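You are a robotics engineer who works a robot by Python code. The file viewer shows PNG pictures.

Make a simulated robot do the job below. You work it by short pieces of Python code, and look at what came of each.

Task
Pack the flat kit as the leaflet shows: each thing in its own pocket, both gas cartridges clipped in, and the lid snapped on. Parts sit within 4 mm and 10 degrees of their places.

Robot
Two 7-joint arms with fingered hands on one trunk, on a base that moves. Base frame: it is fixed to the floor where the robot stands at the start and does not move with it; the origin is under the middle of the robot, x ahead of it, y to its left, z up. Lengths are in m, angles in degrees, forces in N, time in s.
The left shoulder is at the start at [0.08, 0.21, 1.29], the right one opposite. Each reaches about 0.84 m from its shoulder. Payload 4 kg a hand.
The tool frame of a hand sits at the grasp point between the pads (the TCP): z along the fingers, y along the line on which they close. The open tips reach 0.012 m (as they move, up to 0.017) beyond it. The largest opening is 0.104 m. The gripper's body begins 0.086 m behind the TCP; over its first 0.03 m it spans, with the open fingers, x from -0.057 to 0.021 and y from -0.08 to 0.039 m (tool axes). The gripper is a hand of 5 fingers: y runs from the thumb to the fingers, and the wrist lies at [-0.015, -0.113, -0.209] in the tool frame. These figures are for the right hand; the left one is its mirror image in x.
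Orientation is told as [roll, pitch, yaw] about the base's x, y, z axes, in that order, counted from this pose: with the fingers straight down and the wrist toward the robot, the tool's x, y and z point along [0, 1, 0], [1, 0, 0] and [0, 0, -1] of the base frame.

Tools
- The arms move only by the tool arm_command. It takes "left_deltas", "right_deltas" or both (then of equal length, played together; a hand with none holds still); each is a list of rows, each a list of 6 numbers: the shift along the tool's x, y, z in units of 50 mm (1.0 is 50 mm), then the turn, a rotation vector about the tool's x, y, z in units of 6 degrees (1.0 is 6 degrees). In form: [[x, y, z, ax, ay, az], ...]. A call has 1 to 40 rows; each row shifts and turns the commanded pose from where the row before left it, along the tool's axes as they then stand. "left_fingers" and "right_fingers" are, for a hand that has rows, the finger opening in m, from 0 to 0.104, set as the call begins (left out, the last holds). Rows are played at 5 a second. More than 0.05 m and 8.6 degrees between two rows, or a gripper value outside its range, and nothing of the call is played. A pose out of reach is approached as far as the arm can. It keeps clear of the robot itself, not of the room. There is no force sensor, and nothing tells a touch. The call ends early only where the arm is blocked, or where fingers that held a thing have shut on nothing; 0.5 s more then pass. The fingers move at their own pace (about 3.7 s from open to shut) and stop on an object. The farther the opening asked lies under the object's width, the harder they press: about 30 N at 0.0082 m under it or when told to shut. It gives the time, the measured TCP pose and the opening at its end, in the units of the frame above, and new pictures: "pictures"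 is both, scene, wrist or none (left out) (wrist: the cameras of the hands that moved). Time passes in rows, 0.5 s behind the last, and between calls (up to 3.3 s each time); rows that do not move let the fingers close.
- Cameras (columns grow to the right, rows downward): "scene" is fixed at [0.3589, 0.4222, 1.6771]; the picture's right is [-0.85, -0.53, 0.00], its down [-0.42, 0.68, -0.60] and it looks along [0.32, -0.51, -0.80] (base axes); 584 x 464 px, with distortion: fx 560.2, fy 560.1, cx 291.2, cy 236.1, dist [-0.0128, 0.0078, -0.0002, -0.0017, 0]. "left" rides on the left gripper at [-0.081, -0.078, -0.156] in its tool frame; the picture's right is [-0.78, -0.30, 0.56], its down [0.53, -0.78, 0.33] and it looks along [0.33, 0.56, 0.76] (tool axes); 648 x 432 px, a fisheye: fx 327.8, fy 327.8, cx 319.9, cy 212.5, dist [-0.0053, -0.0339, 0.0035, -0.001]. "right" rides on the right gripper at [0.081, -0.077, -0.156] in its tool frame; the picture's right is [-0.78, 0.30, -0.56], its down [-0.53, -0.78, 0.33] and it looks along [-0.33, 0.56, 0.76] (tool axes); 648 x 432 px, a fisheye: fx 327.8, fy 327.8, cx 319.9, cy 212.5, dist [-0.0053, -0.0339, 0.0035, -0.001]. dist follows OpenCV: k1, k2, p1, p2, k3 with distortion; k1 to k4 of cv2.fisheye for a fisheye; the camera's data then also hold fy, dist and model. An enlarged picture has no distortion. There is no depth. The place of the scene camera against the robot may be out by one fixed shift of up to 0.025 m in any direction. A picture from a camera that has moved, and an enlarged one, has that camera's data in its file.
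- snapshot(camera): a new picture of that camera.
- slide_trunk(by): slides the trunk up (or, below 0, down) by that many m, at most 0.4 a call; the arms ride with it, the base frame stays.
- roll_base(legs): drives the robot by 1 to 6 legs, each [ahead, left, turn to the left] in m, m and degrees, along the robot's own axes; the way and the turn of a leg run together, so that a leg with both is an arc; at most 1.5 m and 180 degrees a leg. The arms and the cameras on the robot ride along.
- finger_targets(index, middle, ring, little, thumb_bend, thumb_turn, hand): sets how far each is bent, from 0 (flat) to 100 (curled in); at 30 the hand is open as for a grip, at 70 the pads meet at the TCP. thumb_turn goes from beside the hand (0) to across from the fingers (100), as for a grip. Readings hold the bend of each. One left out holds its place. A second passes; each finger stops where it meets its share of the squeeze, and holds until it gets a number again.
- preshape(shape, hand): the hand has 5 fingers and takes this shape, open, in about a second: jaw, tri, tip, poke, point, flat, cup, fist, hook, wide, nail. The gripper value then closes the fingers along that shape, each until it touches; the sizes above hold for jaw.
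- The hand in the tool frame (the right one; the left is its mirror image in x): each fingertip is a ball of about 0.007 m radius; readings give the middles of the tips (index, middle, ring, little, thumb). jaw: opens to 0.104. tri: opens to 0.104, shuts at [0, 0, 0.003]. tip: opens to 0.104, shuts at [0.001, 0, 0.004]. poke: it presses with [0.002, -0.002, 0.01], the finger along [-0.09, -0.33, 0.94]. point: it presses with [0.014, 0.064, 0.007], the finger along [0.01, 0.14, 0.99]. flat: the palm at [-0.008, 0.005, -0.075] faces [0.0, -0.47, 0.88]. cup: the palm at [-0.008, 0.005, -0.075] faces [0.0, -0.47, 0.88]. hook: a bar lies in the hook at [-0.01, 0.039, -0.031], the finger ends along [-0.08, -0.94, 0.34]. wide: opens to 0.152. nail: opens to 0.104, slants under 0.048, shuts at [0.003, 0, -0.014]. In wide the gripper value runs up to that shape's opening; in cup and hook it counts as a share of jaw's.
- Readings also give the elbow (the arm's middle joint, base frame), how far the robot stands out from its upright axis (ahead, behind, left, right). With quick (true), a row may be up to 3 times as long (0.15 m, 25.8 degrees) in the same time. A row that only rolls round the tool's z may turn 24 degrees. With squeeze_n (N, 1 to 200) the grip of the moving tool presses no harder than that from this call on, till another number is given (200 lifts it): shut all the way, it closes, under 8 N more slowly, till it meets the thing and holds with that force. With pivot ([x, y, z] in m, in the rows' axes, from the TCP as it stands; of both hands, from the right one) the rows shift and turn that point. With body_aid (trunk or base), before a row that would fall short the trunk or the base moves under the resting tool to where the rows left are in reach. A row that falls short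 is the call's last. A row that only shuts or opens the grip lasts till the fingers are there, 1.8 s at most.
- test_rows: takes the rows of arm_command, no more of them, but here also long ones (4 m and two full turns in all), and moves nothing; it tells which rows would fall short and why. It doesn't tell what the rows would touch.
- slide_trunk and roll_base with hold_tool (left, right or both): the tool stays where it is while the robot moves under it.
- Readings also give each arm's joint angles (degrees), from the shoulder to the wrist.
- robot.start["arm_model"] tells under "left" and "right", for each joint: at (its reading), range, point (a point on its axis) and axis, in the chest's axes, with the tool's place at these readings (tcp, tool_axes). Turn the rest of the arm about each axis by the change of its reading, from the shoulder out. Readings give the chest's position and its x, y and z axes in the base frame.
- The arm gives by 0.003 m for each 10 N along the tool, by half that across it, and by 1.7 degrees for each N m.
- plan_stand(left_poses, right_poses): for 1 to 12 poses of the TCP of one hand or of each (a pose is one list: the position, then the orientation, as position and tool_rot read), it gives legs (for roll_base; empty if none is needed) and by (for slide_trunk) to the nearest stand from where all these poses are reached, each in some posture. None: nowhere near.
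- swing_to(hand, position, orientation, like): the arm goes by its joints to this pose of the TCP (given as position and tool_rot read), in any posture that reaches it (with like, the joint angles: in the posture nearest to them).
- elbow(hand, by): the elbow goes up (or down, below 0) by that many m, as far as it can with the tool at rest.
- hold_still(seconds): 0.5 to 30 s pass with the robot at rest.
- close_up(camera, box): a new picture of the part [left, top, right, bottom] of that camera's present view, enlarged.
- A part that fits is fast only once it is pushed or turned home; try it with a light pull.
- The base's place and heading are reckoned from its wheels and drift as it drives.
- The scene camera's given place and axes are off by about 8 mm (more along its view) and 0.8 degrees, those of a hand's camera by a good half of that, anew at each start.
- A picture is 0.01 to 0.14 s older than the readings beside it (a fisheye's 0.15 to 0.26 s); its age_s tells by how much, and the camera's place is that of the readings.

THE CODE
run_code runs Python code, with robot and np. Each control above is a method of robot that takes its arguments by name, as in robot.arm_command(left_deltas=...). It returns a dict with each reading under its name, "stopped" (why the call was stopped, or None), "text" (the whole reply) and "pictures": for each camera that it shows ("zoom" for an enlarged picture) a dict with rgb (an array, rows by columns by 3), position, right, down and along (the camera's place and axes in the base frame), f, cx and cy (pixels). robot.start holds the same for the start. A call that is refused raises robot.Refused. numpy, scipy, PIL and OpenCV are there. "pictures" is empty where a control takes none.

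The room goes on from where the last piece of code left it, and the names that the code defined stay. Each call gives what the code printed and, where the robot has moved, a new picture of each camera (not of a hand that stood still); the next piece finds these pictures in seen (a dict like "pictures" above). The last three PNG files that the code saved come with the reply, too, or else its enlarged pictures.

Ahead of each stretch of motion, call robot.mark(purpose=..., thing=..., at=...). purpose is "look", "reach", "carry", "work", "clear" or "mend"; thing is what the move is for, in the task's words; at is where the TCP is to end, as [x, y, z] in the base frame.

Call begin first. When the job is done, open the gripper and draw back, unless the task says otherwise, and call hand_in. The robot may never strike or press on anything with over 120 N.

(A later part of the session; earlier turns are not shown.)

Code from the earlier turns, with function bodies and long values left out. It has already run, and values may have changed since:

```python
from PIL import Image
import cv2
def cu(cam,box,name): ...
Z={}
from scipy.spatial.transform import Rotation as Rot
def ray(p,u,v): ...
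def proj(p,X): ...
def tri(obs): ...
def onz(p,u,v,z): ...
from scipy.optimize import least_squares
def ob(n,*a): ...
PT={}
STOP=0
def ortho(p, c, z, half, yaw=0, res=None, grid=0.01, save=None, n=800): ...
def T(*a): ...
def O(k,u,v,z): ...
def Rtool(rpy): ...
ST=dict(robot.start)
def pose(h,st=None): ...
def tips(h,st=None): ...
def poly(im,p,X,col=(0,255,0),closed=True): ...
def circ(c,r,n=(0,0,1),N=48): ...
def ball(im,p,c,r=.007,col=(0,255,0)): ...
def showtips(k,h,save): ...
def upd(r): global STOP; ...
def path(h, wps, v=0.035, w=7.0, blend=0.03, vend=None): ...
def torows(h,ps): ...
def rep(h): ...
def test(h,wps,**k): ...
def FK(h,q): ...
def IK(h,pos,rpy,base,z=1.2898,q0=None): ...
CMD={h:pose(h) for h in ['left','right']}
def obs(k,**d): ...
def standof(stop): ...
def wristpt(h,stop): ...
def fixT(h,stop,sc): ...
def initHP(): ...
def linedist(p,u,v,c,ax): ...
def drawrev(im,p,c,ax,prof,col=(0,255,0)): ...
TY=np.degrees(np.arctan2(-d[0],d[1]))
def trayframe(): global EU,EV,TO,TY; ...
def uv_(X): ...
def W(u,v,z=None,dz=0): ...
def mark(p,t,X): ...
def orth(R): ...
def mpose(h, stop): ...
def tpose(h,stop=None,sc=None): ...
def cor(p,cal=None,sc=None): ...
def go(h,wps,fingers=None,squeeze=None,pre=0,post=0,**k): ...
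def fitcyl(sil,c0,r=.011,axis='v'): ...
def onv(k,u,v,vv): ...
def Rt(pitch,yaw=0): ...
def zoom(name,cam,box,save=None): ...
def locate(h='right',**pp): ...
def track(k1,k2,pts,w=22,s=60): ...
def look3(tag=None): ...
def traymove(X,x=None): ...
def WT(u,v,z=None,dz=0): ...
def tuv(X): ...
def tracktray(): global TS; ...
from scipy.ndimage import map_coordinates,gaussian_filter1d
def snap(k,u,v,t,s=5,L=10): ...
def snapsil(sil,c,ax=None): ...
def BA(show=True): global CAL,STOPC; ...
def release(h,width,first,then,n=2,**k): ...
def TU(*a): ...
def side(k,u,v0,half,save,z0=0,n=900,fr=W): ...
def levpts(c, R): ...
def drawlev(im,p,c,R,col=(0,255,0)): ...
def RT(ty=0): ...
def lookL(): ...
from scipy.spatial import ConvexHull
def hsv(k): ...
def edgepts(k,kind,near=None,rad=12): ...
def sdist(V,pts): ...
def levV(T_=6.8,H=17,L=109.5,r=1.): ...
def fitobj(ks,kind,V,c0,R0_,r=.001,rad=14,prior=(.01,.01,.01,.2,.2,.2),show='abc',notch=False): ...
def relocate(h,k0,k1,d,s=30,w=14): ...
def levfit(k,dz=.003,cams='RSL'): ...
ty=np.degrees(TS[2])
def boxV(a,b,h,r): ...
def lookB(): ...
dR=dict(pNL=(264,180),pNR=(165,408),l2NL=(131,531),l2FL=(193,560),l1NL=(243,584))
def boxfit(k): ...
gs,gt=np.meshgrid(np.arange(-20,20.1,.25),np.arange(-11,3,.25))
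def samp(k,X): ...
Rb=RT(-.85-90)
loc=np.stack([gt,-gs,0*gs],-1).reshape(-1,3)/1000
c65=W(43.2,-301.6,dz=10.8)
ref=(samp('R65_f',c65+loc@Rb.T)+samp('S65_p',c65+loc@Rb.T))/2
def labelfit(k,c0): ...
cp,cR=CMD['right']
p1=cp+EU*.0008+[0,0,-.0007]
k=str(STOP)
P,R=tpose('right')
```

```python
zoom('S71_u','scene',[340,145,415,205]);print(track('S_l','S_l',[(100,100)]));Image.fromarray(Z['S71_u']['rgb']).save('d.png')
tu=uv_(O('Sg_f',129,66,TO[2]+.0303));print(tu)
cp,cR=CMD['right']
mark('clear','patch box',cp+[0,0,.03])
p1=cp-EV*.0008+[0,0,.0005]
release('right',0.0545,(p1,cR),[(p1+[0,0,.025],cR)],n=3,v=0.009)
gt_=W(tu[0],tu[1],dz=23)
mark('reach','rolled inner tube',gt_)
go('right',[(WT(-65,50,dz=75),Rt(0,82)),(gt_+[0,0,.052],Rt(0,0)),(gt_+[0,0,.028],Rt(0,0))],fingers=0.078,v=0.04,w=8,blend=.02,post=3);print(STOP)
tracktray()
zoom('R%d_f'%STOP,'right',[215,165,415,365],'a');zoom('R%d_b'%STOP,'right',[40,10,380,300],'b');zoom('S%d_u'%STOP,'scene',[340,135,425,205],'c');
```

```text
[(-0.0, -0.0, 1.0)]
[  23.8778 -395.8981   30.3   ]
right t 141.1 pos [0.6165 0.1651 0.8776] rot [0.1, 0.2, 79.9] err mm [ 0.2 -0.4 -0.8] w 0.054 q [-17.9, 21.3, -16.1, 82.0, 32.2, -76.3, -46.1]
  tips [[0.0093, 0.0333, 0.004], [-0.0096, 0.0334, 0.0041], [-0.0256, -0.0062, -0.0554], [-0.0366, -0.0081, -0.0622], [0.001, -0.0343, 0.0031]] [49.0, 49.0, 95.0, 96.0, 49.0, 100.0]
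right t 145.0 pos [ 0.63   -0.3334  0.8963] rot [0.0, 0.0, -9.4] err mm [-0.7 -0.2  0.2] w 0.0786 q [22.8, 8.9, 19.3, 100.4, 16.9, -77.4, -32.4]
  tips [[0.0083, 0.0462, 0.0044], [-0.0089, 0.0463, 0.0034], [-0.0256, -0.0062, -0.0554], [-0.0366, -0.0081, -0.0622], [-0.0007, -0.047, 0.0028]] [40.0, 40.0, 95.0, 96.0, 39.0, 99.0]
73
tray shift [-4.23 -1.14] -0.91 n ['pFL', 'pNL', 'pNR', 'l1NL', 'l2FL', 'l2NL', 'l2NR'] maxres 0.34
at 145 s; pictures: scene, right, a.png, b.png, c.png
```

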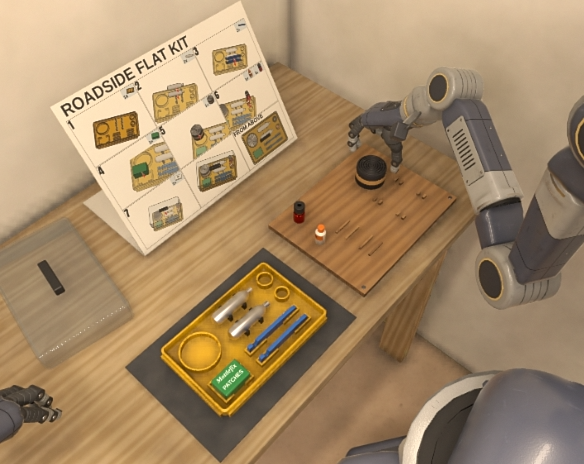

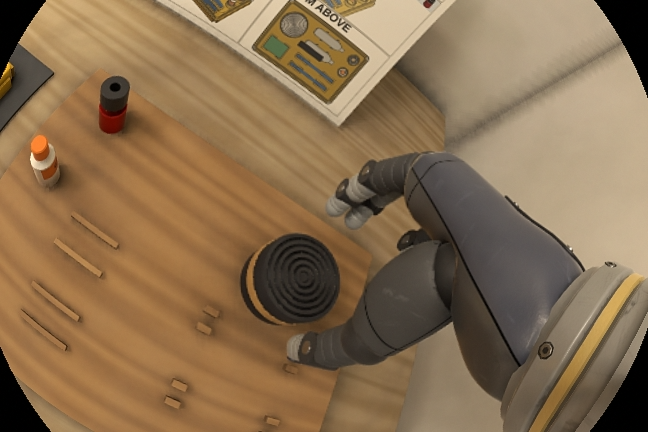

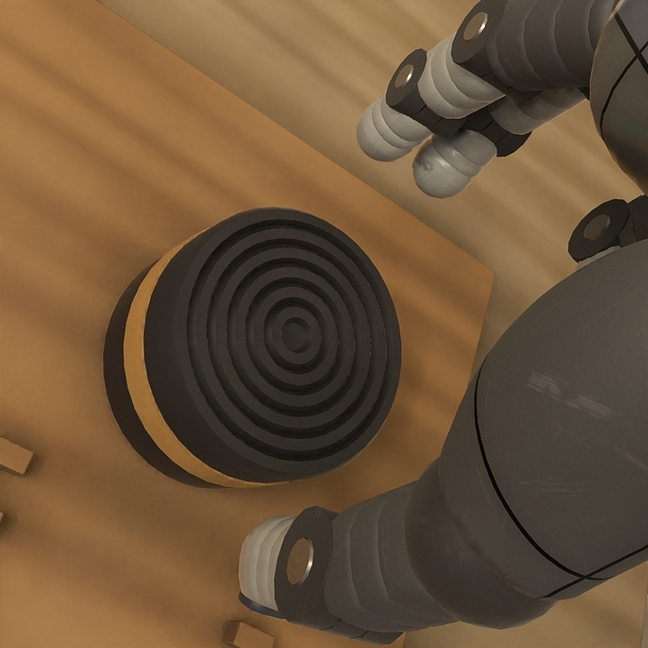

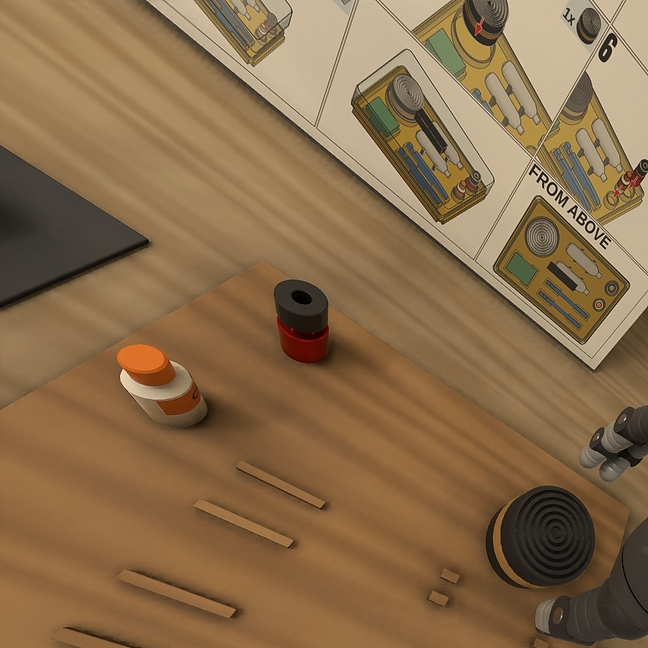

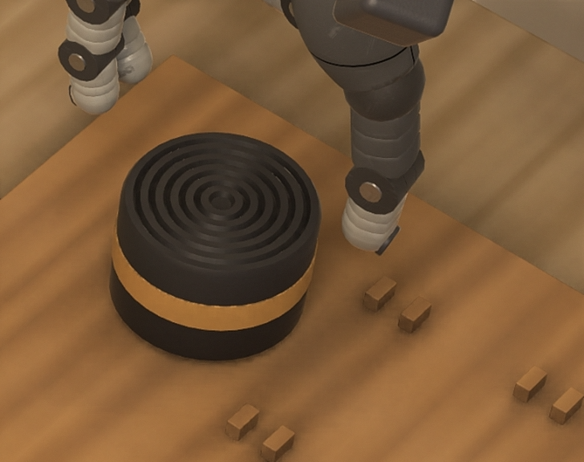

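```python
locate(R73_b=dict(infl=(301,298),matFR=(150,241)));print('cmd',uv_(CMD['right'][0]))
print(uv_(O('R73_f',294,335,TO[2]+.031)),uv_(O('S73_u',222,200,TO[2]+.031)))
UP=np.array([0,0,1.])
TP=[(0,.028),(.002,.0298),(.040,.0298),(.042,.028)]
for k,nm in(('R73_f','a'),('S73_u','b')):
    p=cor(Z[k]);im=p['rgb'].copy();drawrev(im,p,W(23.3,-395,dz=-10),UP,TP);Image.fromarray(im).save(nm+'.png')
ortho(Z['S_tray'],W(-1,92.6),TO[2]-.003,.05,TY,save='c');
```

```text
locate res [ 0.7 -0.1 -0.5  0. ] tcp [  23.7 -396.7   51.9] rot [ 0.05 -0.04  0.01]
cmd [  23.8778 -395.8981   51.    ]
[  24.1684 -394.3952   31.    ] [  23.4665 -395.6836   31.    ]
at 145 s; pictures: a.png, b.png, c.png
```

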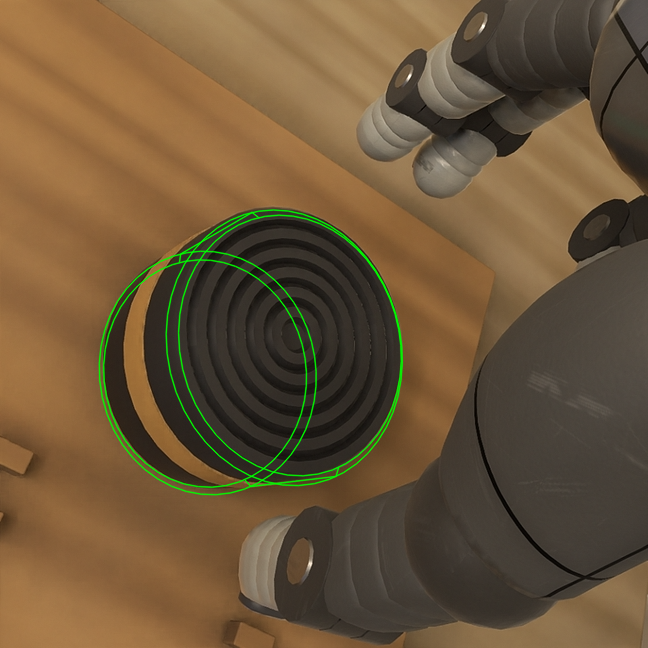

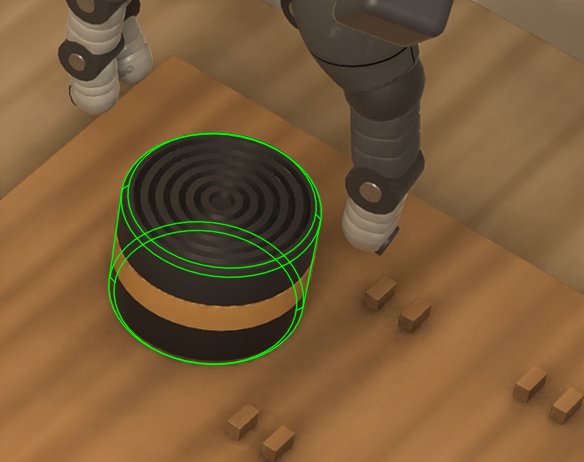

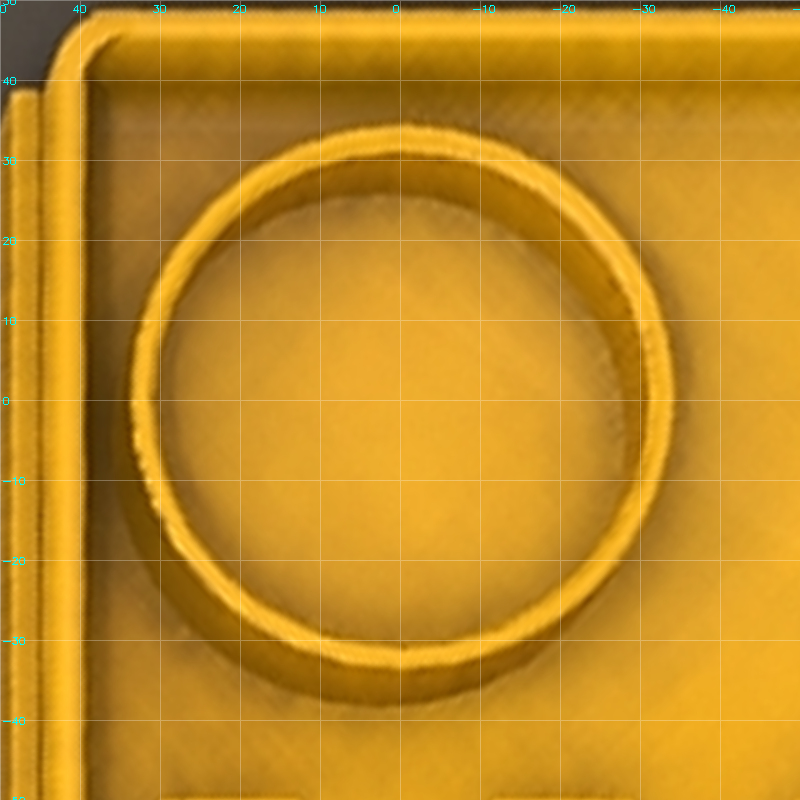

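```python
gt_=W(24.5,-394.5,dz=24)
go('right',[(gt_,Rt(0))],v=0.009)
go('right',[],fingers=0.0,squeeze=14,post=2)
zoom('Rg','right',[215,165,415,365])
tg=WT(-0.4,92.3,dz=20)
mark('carry','rolled inner tube',tg)
go('right',[(gt_+[0,0,.012],Rt(0))],v=0.008)
zoom('Rc','right',[215,165,415,365],'a');t=track('Rg','Rc',[(350,300),(200,340)],s=25);print(t)
assert ST['right_width']>0.05 and abs(t[0][0])<5 and abs(t[1][0])<5
wp=[(gt_+[0,0,.066],Rt(0)),(WT(-0.4,92.3,dz=85),Rt(0,10)),(WT(-0.4,92.3,dz=41),Rt(0,10))]
test('right',wp,v=.035,blend=.02)
```

```text
right t 146.5 pos [ 0.6309 -0.3333  0.8693] rot [0.0, 0.0, -9.4] err mm [-0.6 -1.4  0.2] w 0.0786 q [22.3, 7.0, 19.1, 96.8, 17.6, -72.0, -33.3]
  tips [[0.0083, 0.0462, 0.0044], [-0.0089, 0.0463, 0.0034], [-0.0256, -0.0062, -0.0554], [-0.0366, -0.0081, -0.0622], [-0.0007, -0.047, 0.0028]] [40.0, 40.0, 95.0, 96.0, 39.0, 99.0]
right t 148.6 pos [ 0.6311 -0.3334  0.8692] rot [0.0, 0.0, -9.5] err mm [-0.4 -1.5  0.1] w 0.0516 q [22.3, 7.0, 19.1, 96.8, 17.6, -71.9, -33.3]
  tips [[0.0092, 0.0319, 0.0036], [-0.0082, 0.032, 0.0038], [-0.0232, -0.0068, -0.0626], [-0.0355, -0.0084, -0.0683], [0.0007, -0.0361, 0.0032]] [51.0, 51.0, 100.0, 100.0, 49.0, 100.0]
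right t 149.7 pos [ 0.6326 -0.3332  0.8806] rot [0.0, 0.0, -9.5] err mm [ 1.1 -1.3 -0.5] w 0.0517 q [22.4, 7.9, 19.1, 98.4, 17.1, -74.3, -32.7]
  tips [[0.0092, 0.0319, 0.0036], [-0.0082, 0.032, 0.0038], [-0.0247, -0.0051, -0.0652], [-0.0369, -0.0051, -0.0701], [0.0007, -0.0361, 0.0032]] [51.0, 51.0, 100.0, 100.0, 49.0, 100.0]
[(0.0, 0.3, 0.97), (-0.7, -1.4, 0.99)]
every row is in reach
right fingertips at the last pose, as now bent (base frame): [[0.717, 0.16, 0.881], [0.717, 0.143, 0.881], [0.68, 0.126, 0.95], [0.68, 0.114, 0.955], [0.649, 0.151, 0.882]]
at 150 s; pictures: scene, right, a.png
```

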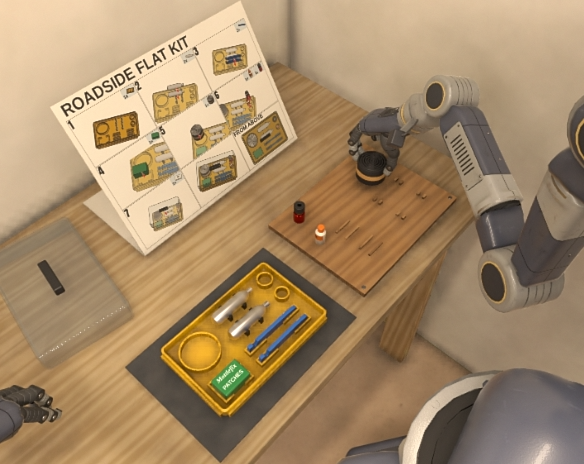

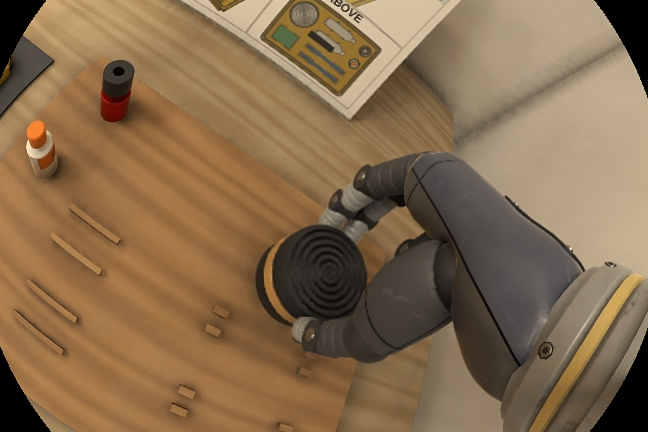

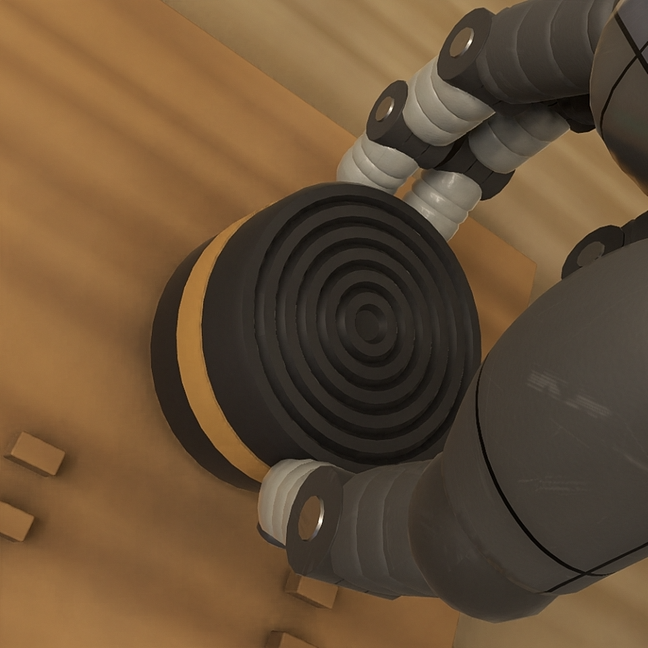

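```python
wp[-1]=(WT(-0.4,92.3,dz=38),Rt(0,10))
go('right',wp,v=.035,blend=.02,post=3);print(STOP)
def lookT():
    zoom('R%d_f'%STOP,'right',[195,170,415,390],'a');zoom('S%d_f'%STOP,'scene',[150,305,250,390],'b');zoom('L%d_f'%STOP,'left',[315,20,415,125],'c')
lookT()
```

```text
right t 154.2 pos [0.6864 0.151  0.8799] rot [-0.2, 0.1, 0.2] err mm [ 1.5 -0.6 -3.2] w 0.0517 q [-30.3, 25.2, -18.9, 77.8, -19.8, -76.9, 49.2]
  tips [[0.0092, 0.0319, 0.0036], [-0.0082, 0.032, 0.0038], [-0.0247, -0.0051, -0.0652], [-0.0369, -0.0051, -0.0701], [0.0007, -0.0361, 0.0032]] [51.0, 51.0, 100.0, 100.0, 49.0, 100.0]
77
at 154 s; pictures: scene, right, a.png, b.png, c.png
```

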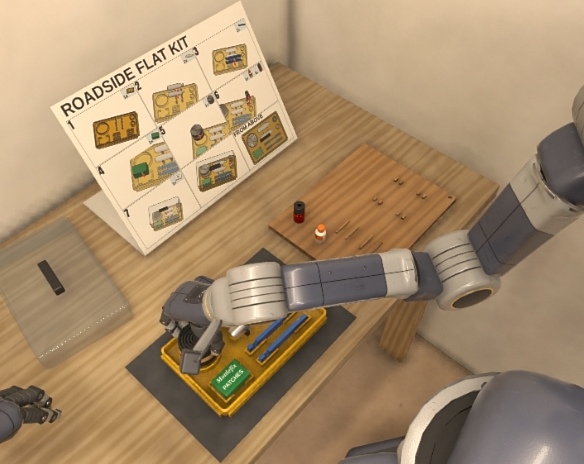

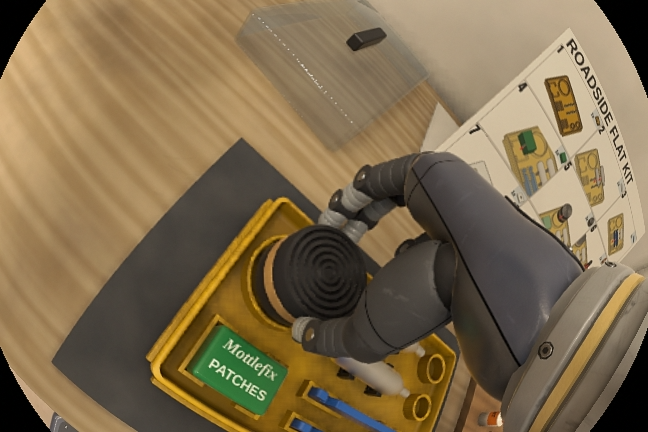

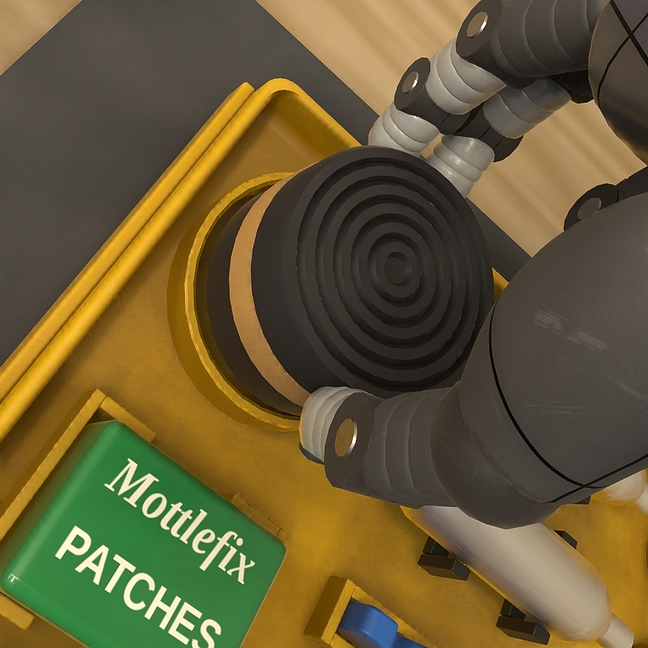

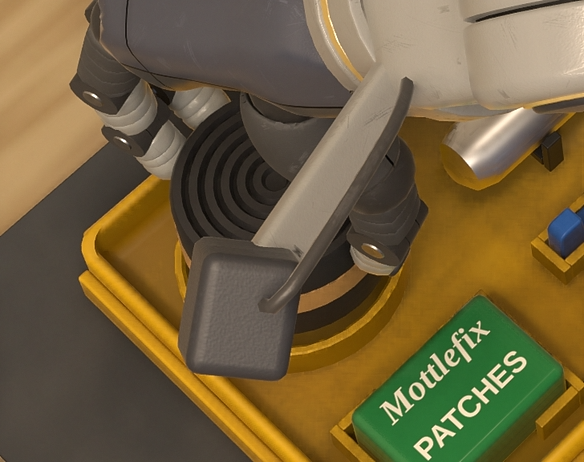

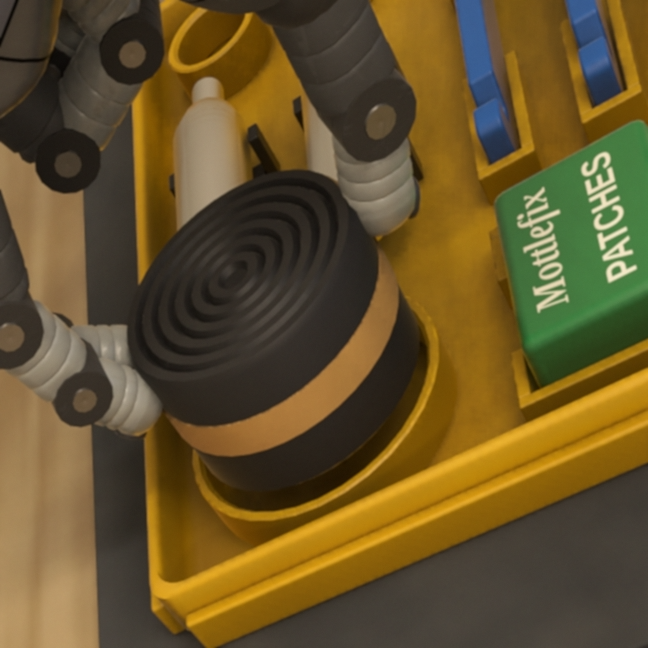

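```python
zoom('R77_b','right',[130,120,450,432],'d')
dR=dict(pFL=(96,389),l1FL=(348,577));dL=dict(pFL=(523,406),l1FL=(479,178),l1NL=(535,151),l2FL=(582,121),l2NL=(642,91))
locate(R77_f=dR);locate('left',L77_f=dL);print('cmd',tuv(CMD['right'][0]))
X,e=T('R77_f',397,269,'L77_f',232,272,'S77_f',272,183);print(tuv(X),e)
def tubeov(k,c):
    for a,nm in zip('RSL','abc'):
        p=cor(Z[a+k+'_f']);im=p['rgb'].copy()
        for h,r in[(0,.0275),(-.0165,.0302),(-.0245,.0302),(-.0385,.0295)]: poly(im,p,circ(c+[0,0,h],r))
        poly(im,p,circ(WT(-.4,92.3,dz=-3),.0326),(255,0,255));Image.fromarray(im).save(nm+'.png')
tubeov('77',X)
```

```text
locate res [ 0.5 -0.6 -0.7  0.8] tcp [-3.9 90.5 34.3] rot [ 0.03  0.1  -0.17]
locate res [-1.5 -0.1  0.5  1.3 -0.2 -1.8  1.   1.4  0.1 -1. ] tcp [ -1.2 361.1 116.2] rot [ 0.02  0.04 -0.22]
cmd [-0.4 92.3 38. ]
[-2.4856 92.7427 41.3192] [0.9 0.3 0.7]
at 154 s; pictures: a.png, b.png, c.png
```

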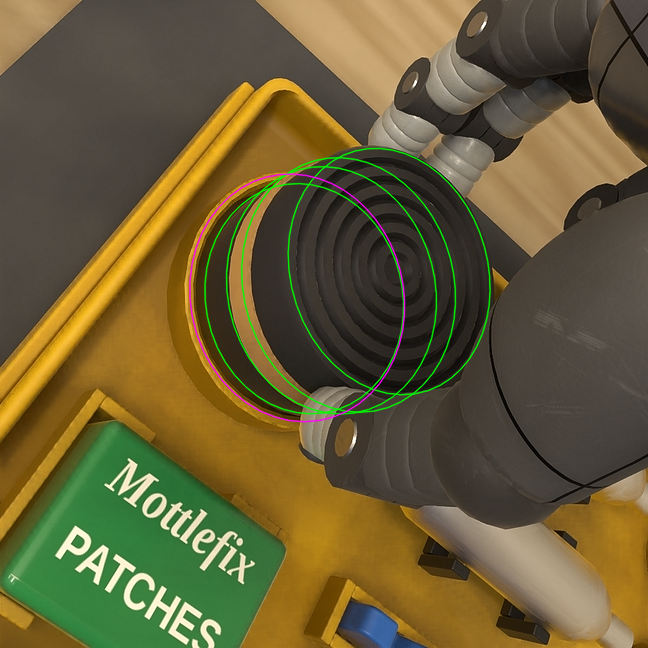

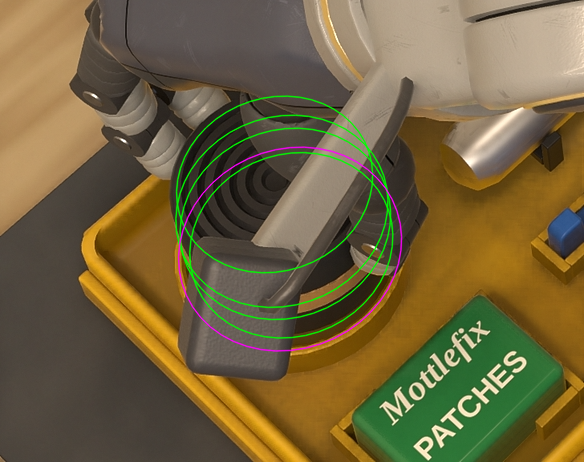

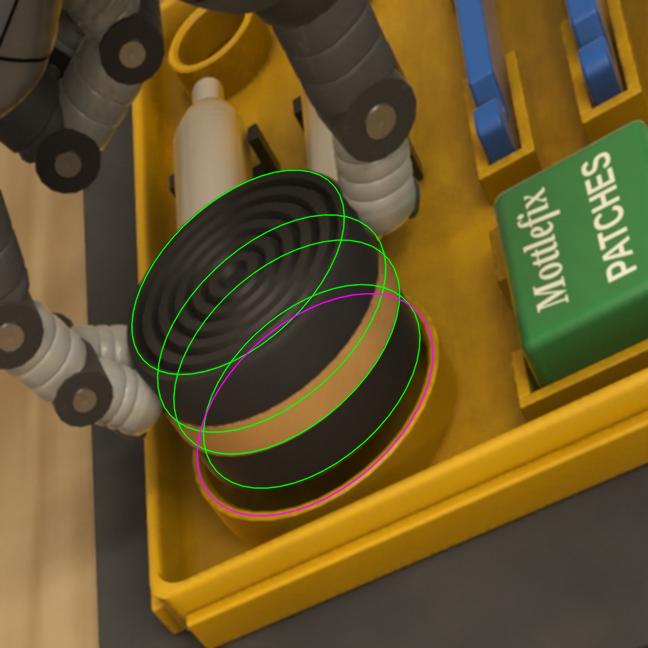

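```python
cp,cR=CMD['right']
go('right',[(cp+EU*.0014-EV*.0004+[0,0,-.002],cR)],v=0.003,post=2);print(STOP)
def tubecheck():
    lookT();k=str(STOP);relocate('right','R77_f','R%s_f'%k,dR,s=60);relocate('left','L77_f','L%s_f'%k,dL)
    r=track('R77_f','R%s_f'%k,[(397,269)],w=40,s=25)[0];l=track('L77_f','L%s_f'%k,[(232,272)],w=60,s=70)[0];print(r,l)
    X,e=T('R%s_f'%k,397+r[0],269+r[1],'L%s_f'%k,232+l[0],272+l[1]);print(tuv(X),e);tubeov(k,X)
print(tuv(T('R77_f',397,269,'L77_f',232,272)[0]))
tubecheck()
```

```text
right t 155.3 pos [0.6855 0.1509 0.8784] rot [-0.3, 0.1, 0.2] err mm [-0.7 -0.1 -2.7] w 0.0517 q [-30.2, 25.2, -18.9, 77.5, -19.8, -76.6, 49.1]
  tips [[0.0092, 0.0319, 0.0036], [-0.0082, 0.032, 0.0038], [-0.0247, -0.0051, -0.0652], [-0.0369, -0.0051, -0.0701], [0.0007, -0.0361, 0.0032]] [51.0, 51.0, 100.0, 100.0, 49.0, 100.0]
78
[-2.0376 91.467  40.2048]
locate res [ 0.6 -0.5 -0.7  0.6] tcp [-2.  89.7 33.5] rot [ 0.01  0.03 -0.17]
locate res [-1.6 -0.1  0.6  1.2 -0.3 -1.6  1.1  1.4  0.1 -0.9] tcp [ -1.  361.1 116.2] rot [ 0.01  0.02 -0.23]
(-0.0, 0.0, 0.99) (-4.9, 5.1, 0.95)
[-0.0895 90.7569 39.2982] [0.3 0.3]
at 155 s; pictures: scene, a.png, b.png, c.png
```

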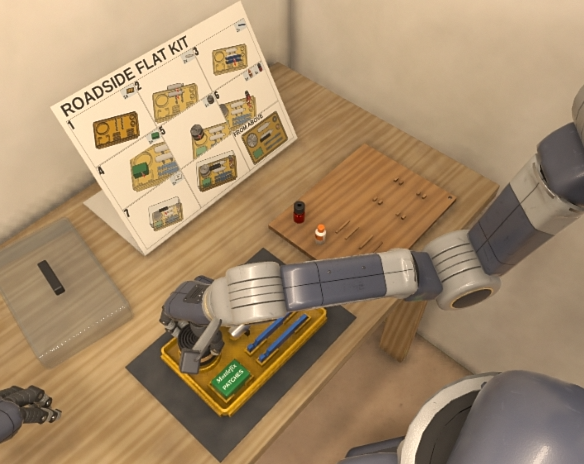

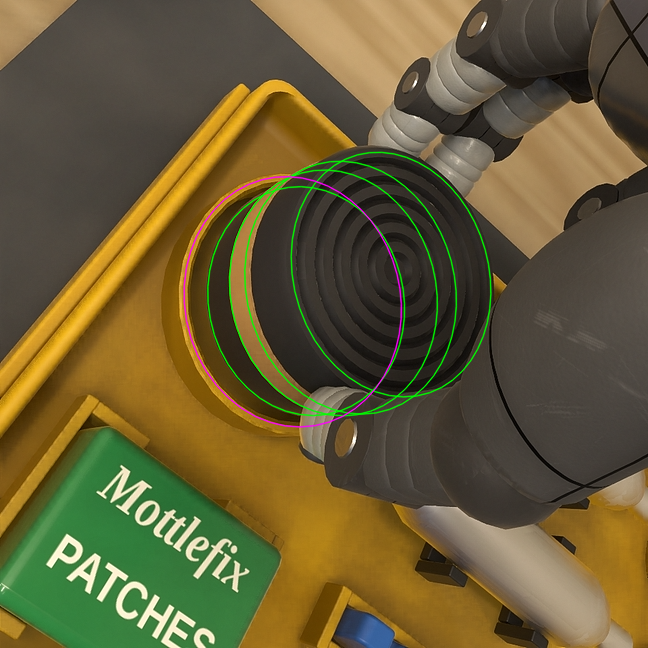

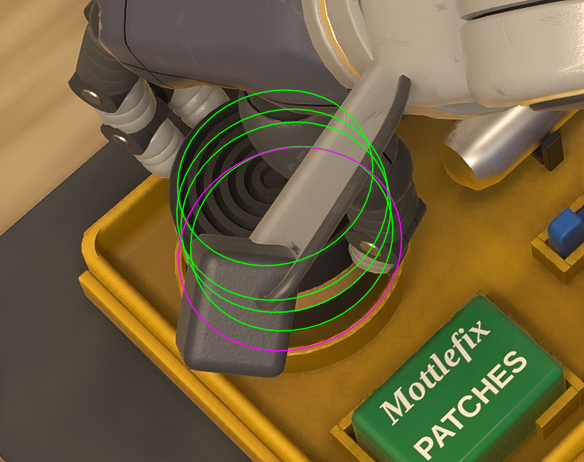

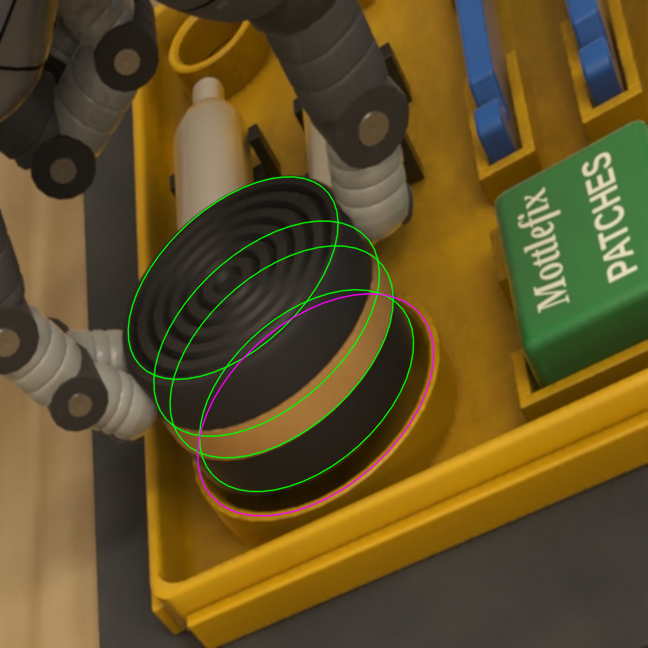

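```python
def circedges(k,c,r,angs,s=7,test=None):
    p=cor(Z[k]);im=cv2.GaussianBlur(Z[k]['rgb'].astype(float),(0,0),.8);out=[]
    for a in np.radians(angs):
        X=c+r*(EU*np.cos(a)+EV*np.sin(a));X2=c+r*(EU*np.cos(a+.01)+EV*np.sin(a+.01));q=proj(p,X);t=proj(p,X2)-q;t/=np.linalg.norm(t);n=np.array([-t[1],t[0]])
        if n@(q-proj(p,c))<0: n=-n
        o=np.arange(-s,s+.01,.25);Y=q+o[:,None]*n
        if Y.min()<1 or Y[:,0].max()>im.shape[1]-2 or Y[:,1].max()>im.shape[0]-2: continue
        g=np.gradient(map_coordinates(im[...,0]-im[...,2],[Y[:,1],Y[:,0]],order=1))*test
        if g.max()>2.5: out.append(Y[g.argmax()])
    return np.array(out)
def bandfit(k,c0):
    ang={'R':range(65,175,4),'L':range(45,195,4),'S':range(132,160,3)};E=[]
    for a in ang:
        for h,sg in[(0,1),(1,-1)]:
            E.append((cor(Z[a+k+'_f']),h,circedges(a+k+'_f',c0+[0,0,[-.015,-.0235][h]],.0302,ang[a],s=8,test=sg)))
    def f(x):
        n=UP+EU*x[4]+EV*x[5];n/=np.linalg.norm(n);r=[]
        for p,h,e in E:
            c=c0+[0,0,-.019]+x[:3]+n*(.5-h)*x[3]
            for u,v in e:
                o,d=ray(p,u,v);r.append((np.linalg.norm(o+d*((c-o)@n)/(d@n)-c)-x[6])/.0002)
        return np.r_[r,(x[6]-.0302)/.0002,x[4:6]/.02]
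    s=least_squares(f,[0,0,0,.009,0,0,.0302],x_scale=[.001]*4+[.02,.02,.001],loss='soft_l1');x=s.x;c=c0+[0,0,-.019]+x[:3]
    print('band centre',tuv(c),'tilt',np.degrees(x[4:6]),'w,r',x[3],x[6],'res',np.median(abs(s.fun))*.2,'bottom',tuv(c-.02*(UP+EU*x[4]+EV*x[5])))
bandfit('78',WT(0,92,dz=40))
E=[(cor(Z[k]),circedges(k,fr(-.4,92.3,dz=-3),.0312,an,s=4,test=1),fr) for k,fr,an in[('S_tray',W,range(-90,30,5)),('L_t1',W,range(-20,100,5)),('L2_t',W,range(-130,-10,5)),('R78_f',WT,range(50,170,5)),('L78_f',WT,range(45,190,5))]]
def f(x):
    r=[]
    for p,e,fr in E:
        c=fr(x[0],x[1],dz=x[2]);r+=[(np.linalg.norm(onz(p,u,v,c[2])-c)*1000-x[3])/.2 for u,v in e]
    return r
s=least_squares(f,[-.4,92.3,-3,31.2],loss='soft_l1');print('ring',s.x,[len(e) for _,e,_ in E],np.median(abs(s.fun))*.2)
```

```text
band centre [ 0.1463 90.7804 19.0192] tilt [ 0.9864 -1.4995] w,r 0.010607497591028385 0.03014840378840525 res 0.10161002263973928 bottom [-0.2063 91.2983 -0.9808]
ring [-0.7247 92.2785 -3.4357 31.016 ] [16, 15, 2, 24, 29] 0.20988368819135594
at 155 s; pictures: none, as the robot has not moved
```

```python
cp,cR=CMD['right']
p1=cp-EU*.0005+EV*.0013
go('right',[(p1,cR),(p1+[0,0,-.0065],cR)],v=0.003,blend=.0005,post=1)
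lookT();t=track('R78_f','R%d_f'%STOP,[(397,269),(245,290)],w=30,s=25);t2=track('S78_f','S%d_f'%STOP,[(90,240),(470,400)],s=20);print(t,t2)
if max(abs(t[1][0]),abs(t[1][1]),abs(t[0][0]))<1.5 and ST['right_position'][2]-CMD['right'][0][2]<.0005:
    go('right',[(p1+[0,0,-.0145],cR)],v=0.004,post=2);lookT();print(track('R78_f','R%d_f'%STOP,[(397,269),(245,290)],w=30,s=25),track('S78_f','S%d_f'%STOP,[(90,240),(470,400)],s=20))
print(STOP)
```

```text
right t 156.6 pos [0.6867 0.1521 0.8728] rot [-0.3, 0.1, 0.2] err mm [ 0.7 -0.2 -1.8] w 0.0517 q [-30.4, 25.2, -19.0, 76.4, -20.0, -75.7, 49.8]
  tips [[0.0092, 0.0319, 0.0036], [-0.0082, 0.032, 0.0038], [-0.0247, -0.0051, -0.0652], [-0.0369, -0.0051, -0.0701], [0.0007, -0.0361, 0.0032]] [51.0, 51.0, 100.0, 100.0, 49.0, 100.0]
[(0.0, 0.0, 0.99), (0.0, -0.0, 1.0)] [(-0.0, 0.0, 1.0), (-0.0, 0.0, 1.0)]
right t 158.1 pos [0.6866 0.151  0.8651] rot [-0.3, 0.1, 0.2] err mm [ 0.6 -1.3 -1.5] w 0.0515 q [-30.4, 24.8, -19.0, 75.4, -20.2, -74.4, 50.3]
  tips [[0.0092, 0.0319, 0.0036], [-0.0082, 0.032, 0.0038], [-0.0247, -0.0051, -0.0652], [-0.0369, -0.0051, -0.0701], [0.0007, -0.0361, 0.0032]] [51.0, 51.0, 100.0, 100.0, 49.0, 100.0]
[(-0.0, 0.1, 0.97), (0.3, -0.0, 0.81)] [(-0.0, 0.0, 1.0), (-0.0, 0.0, 1.0)]
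80
at 158 s; pictures: scene, right, a.png, b.png, c.png
```

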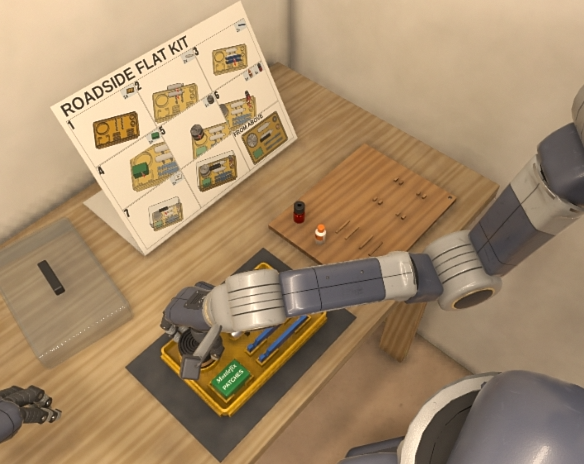

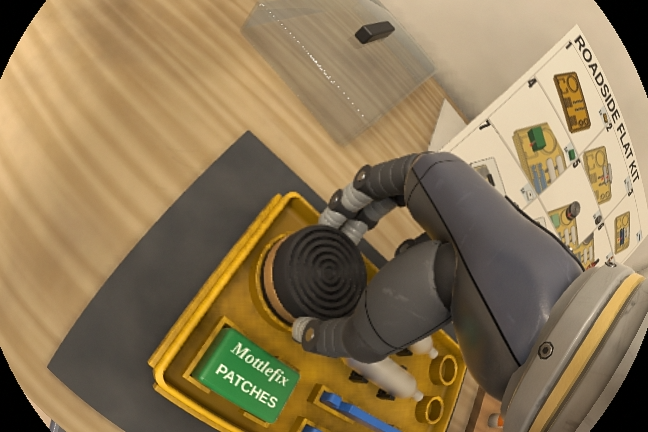

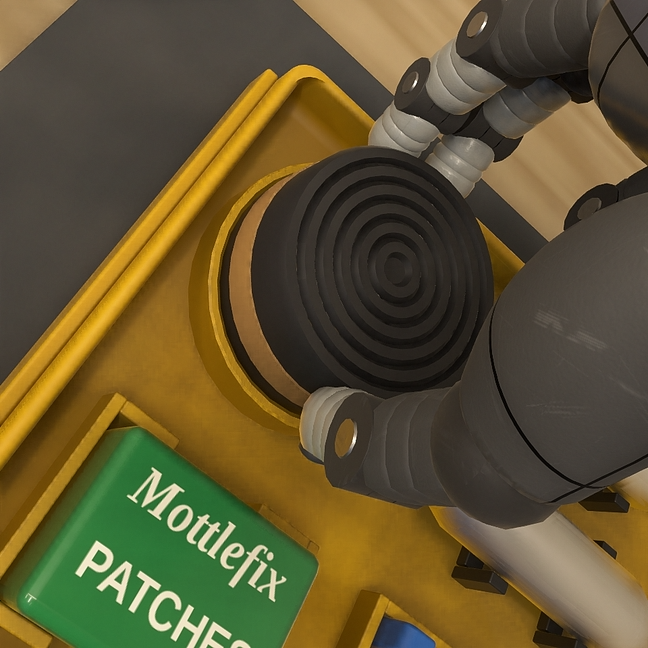

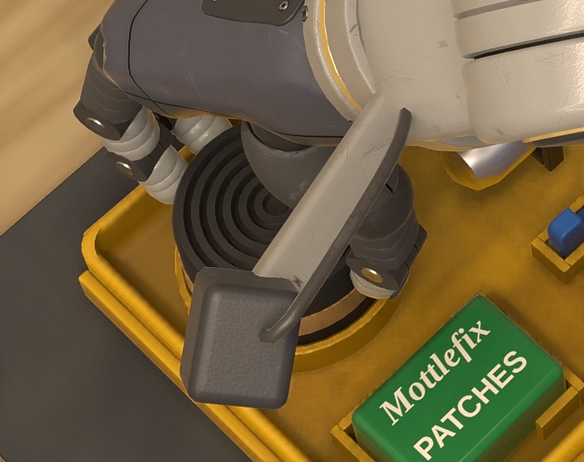

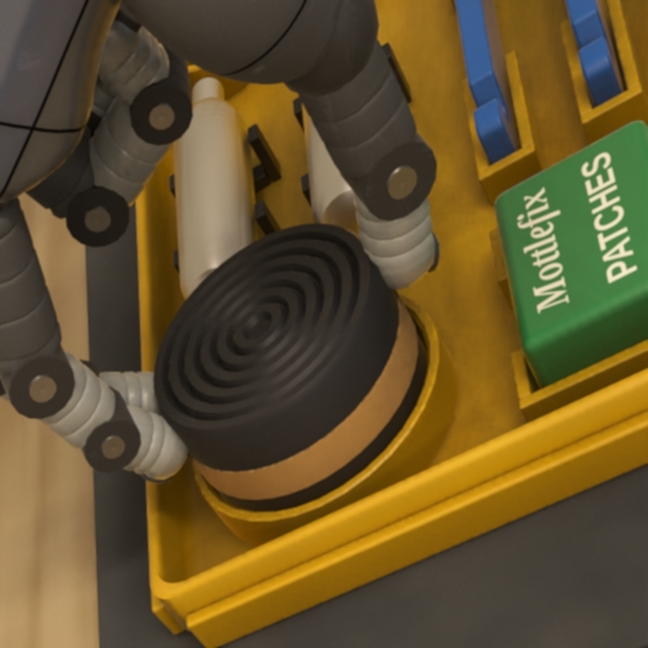

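```python
zoom('S80_g','scene',[280,195,355,255]);print(track('S65_g','S80_g',[(319,244),(151,76)]))
gu=uv_(T('S65_g',319,244,'R65_b',169,506,'R73_b',141,358)[0]);print(gu)
cp,cR=CMD['right']
mark('clear','rolled inner tube',cp+[0,0,.03])
release('right',0.067,(cp,cR),[(cp+[0,0,.03],cR)],n=3,v=0.011)
gg=W(gu[0],gu[1],dz=14.5)
mark('reach','glue bottle',gg)
go('right',[(W(-8,50,dz=68),Rt(0,9)),(gg+[0,0,.055],Rt(0,0)),(gg+[0,0,.033],Rt(0,0))],fingers=0.036,v=0.04,w=8,blend=.02,post=3);print(STOP)
tracktray()
zoom('R%d_f'%STOP,'right',[215,165,415,365],'a');zoom('R%d_b'%STOP,'right',[60,40,400,300],'b');zoom('S%d_g'%STOP,'scene',[280,185,365,255],'c');
```

```text
[(0.1, -0.2, 0.98), (0.1, -0.0, 0.99)]
[  -2.0066 -209.1218   33.1132]
right t 160.9 pos [0.6869 0.1523 0.8954] rot [-0.2, 0.1, 0.2] err mm [ 0.9 -0.  -1.2] w 0.0673 q [-30.6, 26.6, -18.7, 79.1, -19.3, -79.4, 48.2]
  tips [[0.0094, 0.0411, 0.0048], [-0.009, 0.0411, 0.0041], [-0.0242, -0.0067, -0.0547], [-0.0357, -0.0084, -0.0617], [0.0001, -0.0419, 0.0032]] [44.0, 44.0, 95.0, 96.0, 44.0, 99.0]
right t 163.8 pos [ 0.6366 -0.1464  0.8913] rot [0.1, 0.0, -9.5] err mm [ 0.4 -1.7 -1.3] w 0.0354 q [-0.8, -4.7, 2.2, 111.9, -4.9, -70.4, 8.2]
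  tips [[0.0092, 0.0245, 0.0038], [-0.0091, 0.0245, 0.0043], [-0.0242, -0.0067, -0.0547], [-0.0375, -0.0085, -0.0622], [-0.0007, -0.0256, 0.0028]] [56.0, 56.0, 95.0, 96.0, 56.0, 100.0]
82
tray shift [-4.23 -1.12] -0.91 n ['pFL', 'pNL', 'pNR', 'l1NL', 'l2FL', 'l2NL', 'l2NR'] maxres 0.33
at 164 s; pictures: scene, right, a.png, b.png, c.png
```

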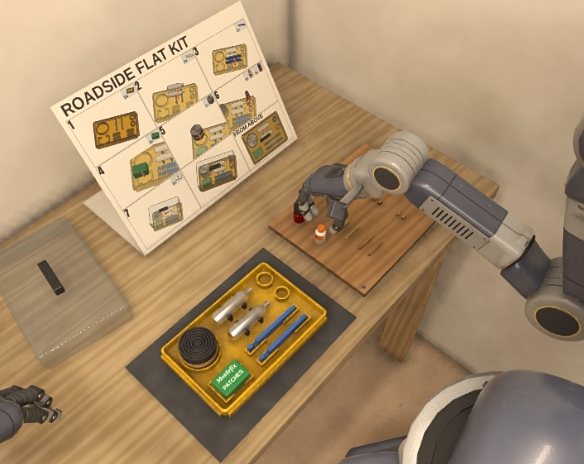

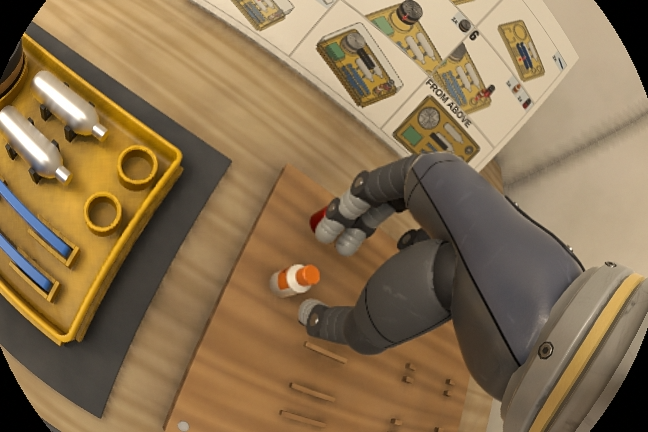

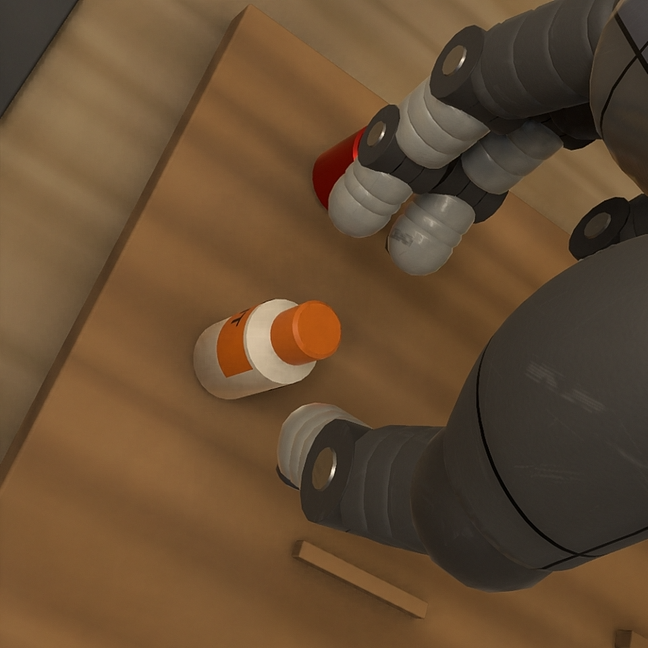

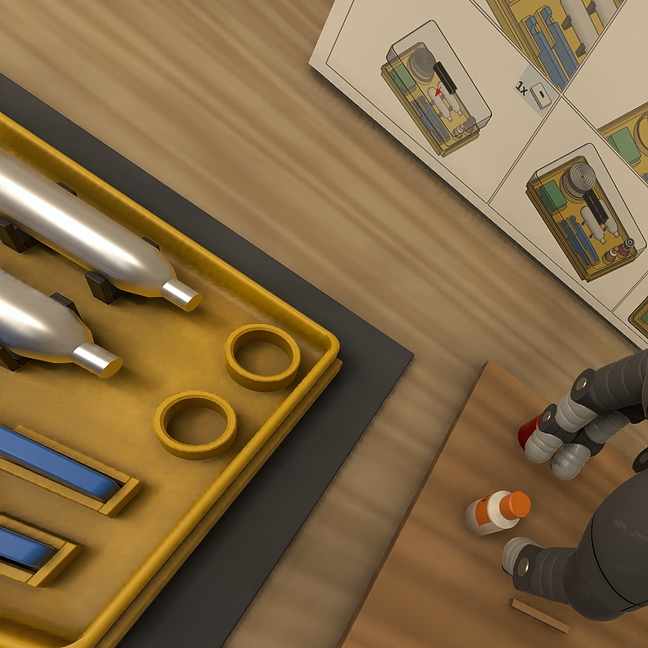

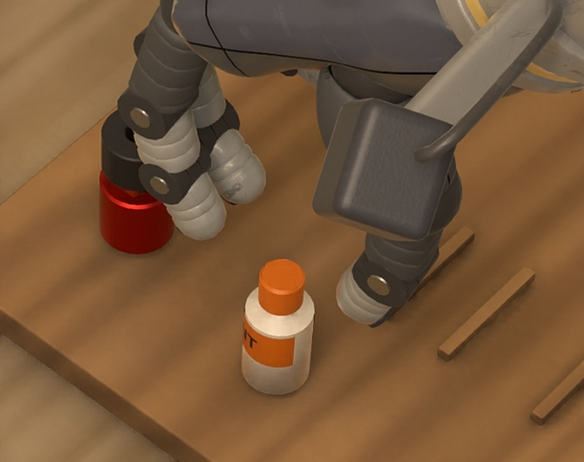

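```python
locate(R82_b=dict(matFR=(414,355),ring1=(262.5,353),ring2=(195,420),l1FR=(143,482),l1NR=(114,517)));print('cmd',uv_(CMD['right'][0]))
X,e=T('R82_f',321,330,'S82_g',282,276,'R65_b',169,506,'R73_b',141,358);print(uv_(X),e)
GP=[(0,.009),(.0275,.009),(.032,.006),(.043,.006)]
for k,nm in(('R82_f','a'),('S82_g','b')):
    p=cor(Z[k]);im=p['rgb'].copy();drawrev(im,p,X-[0,0,.043],UP,GP);Image.fromarray(im).save(nm+'.png')
IP=[(0,.011),(.023,.011),(.024,.008),(.028,.008),(.028,.011),(.042,.011)]
p=cor(Z['R54_b']);im=p['rgb'].copy();drawrev(im,p,PT['infl']-[0,0,.042],UP,IP);drawrev(im,p,PT['glue']-[0,0,.0425],UP,GP);Image.fromarray(cv2.resize(im[:320,:320],None,fx=2,fy=2)).save('c.png')
```

```text
locate res [ 0.2 -0.3  1.4  0.8  2.3  2.  -0.7 -0.4 -4.2 -1.7] tcp [  -3.8 -210.    47. ] rot [ 0.12  0.07 -0.22]
cmd [  -2.0066 -209.1218   47.5   ]
[  -2.1953 -209.2796   33.2668] [0.7 0.5 0.2 0.4]
at 164 s; pictures: a.png, b.png, c.png
```

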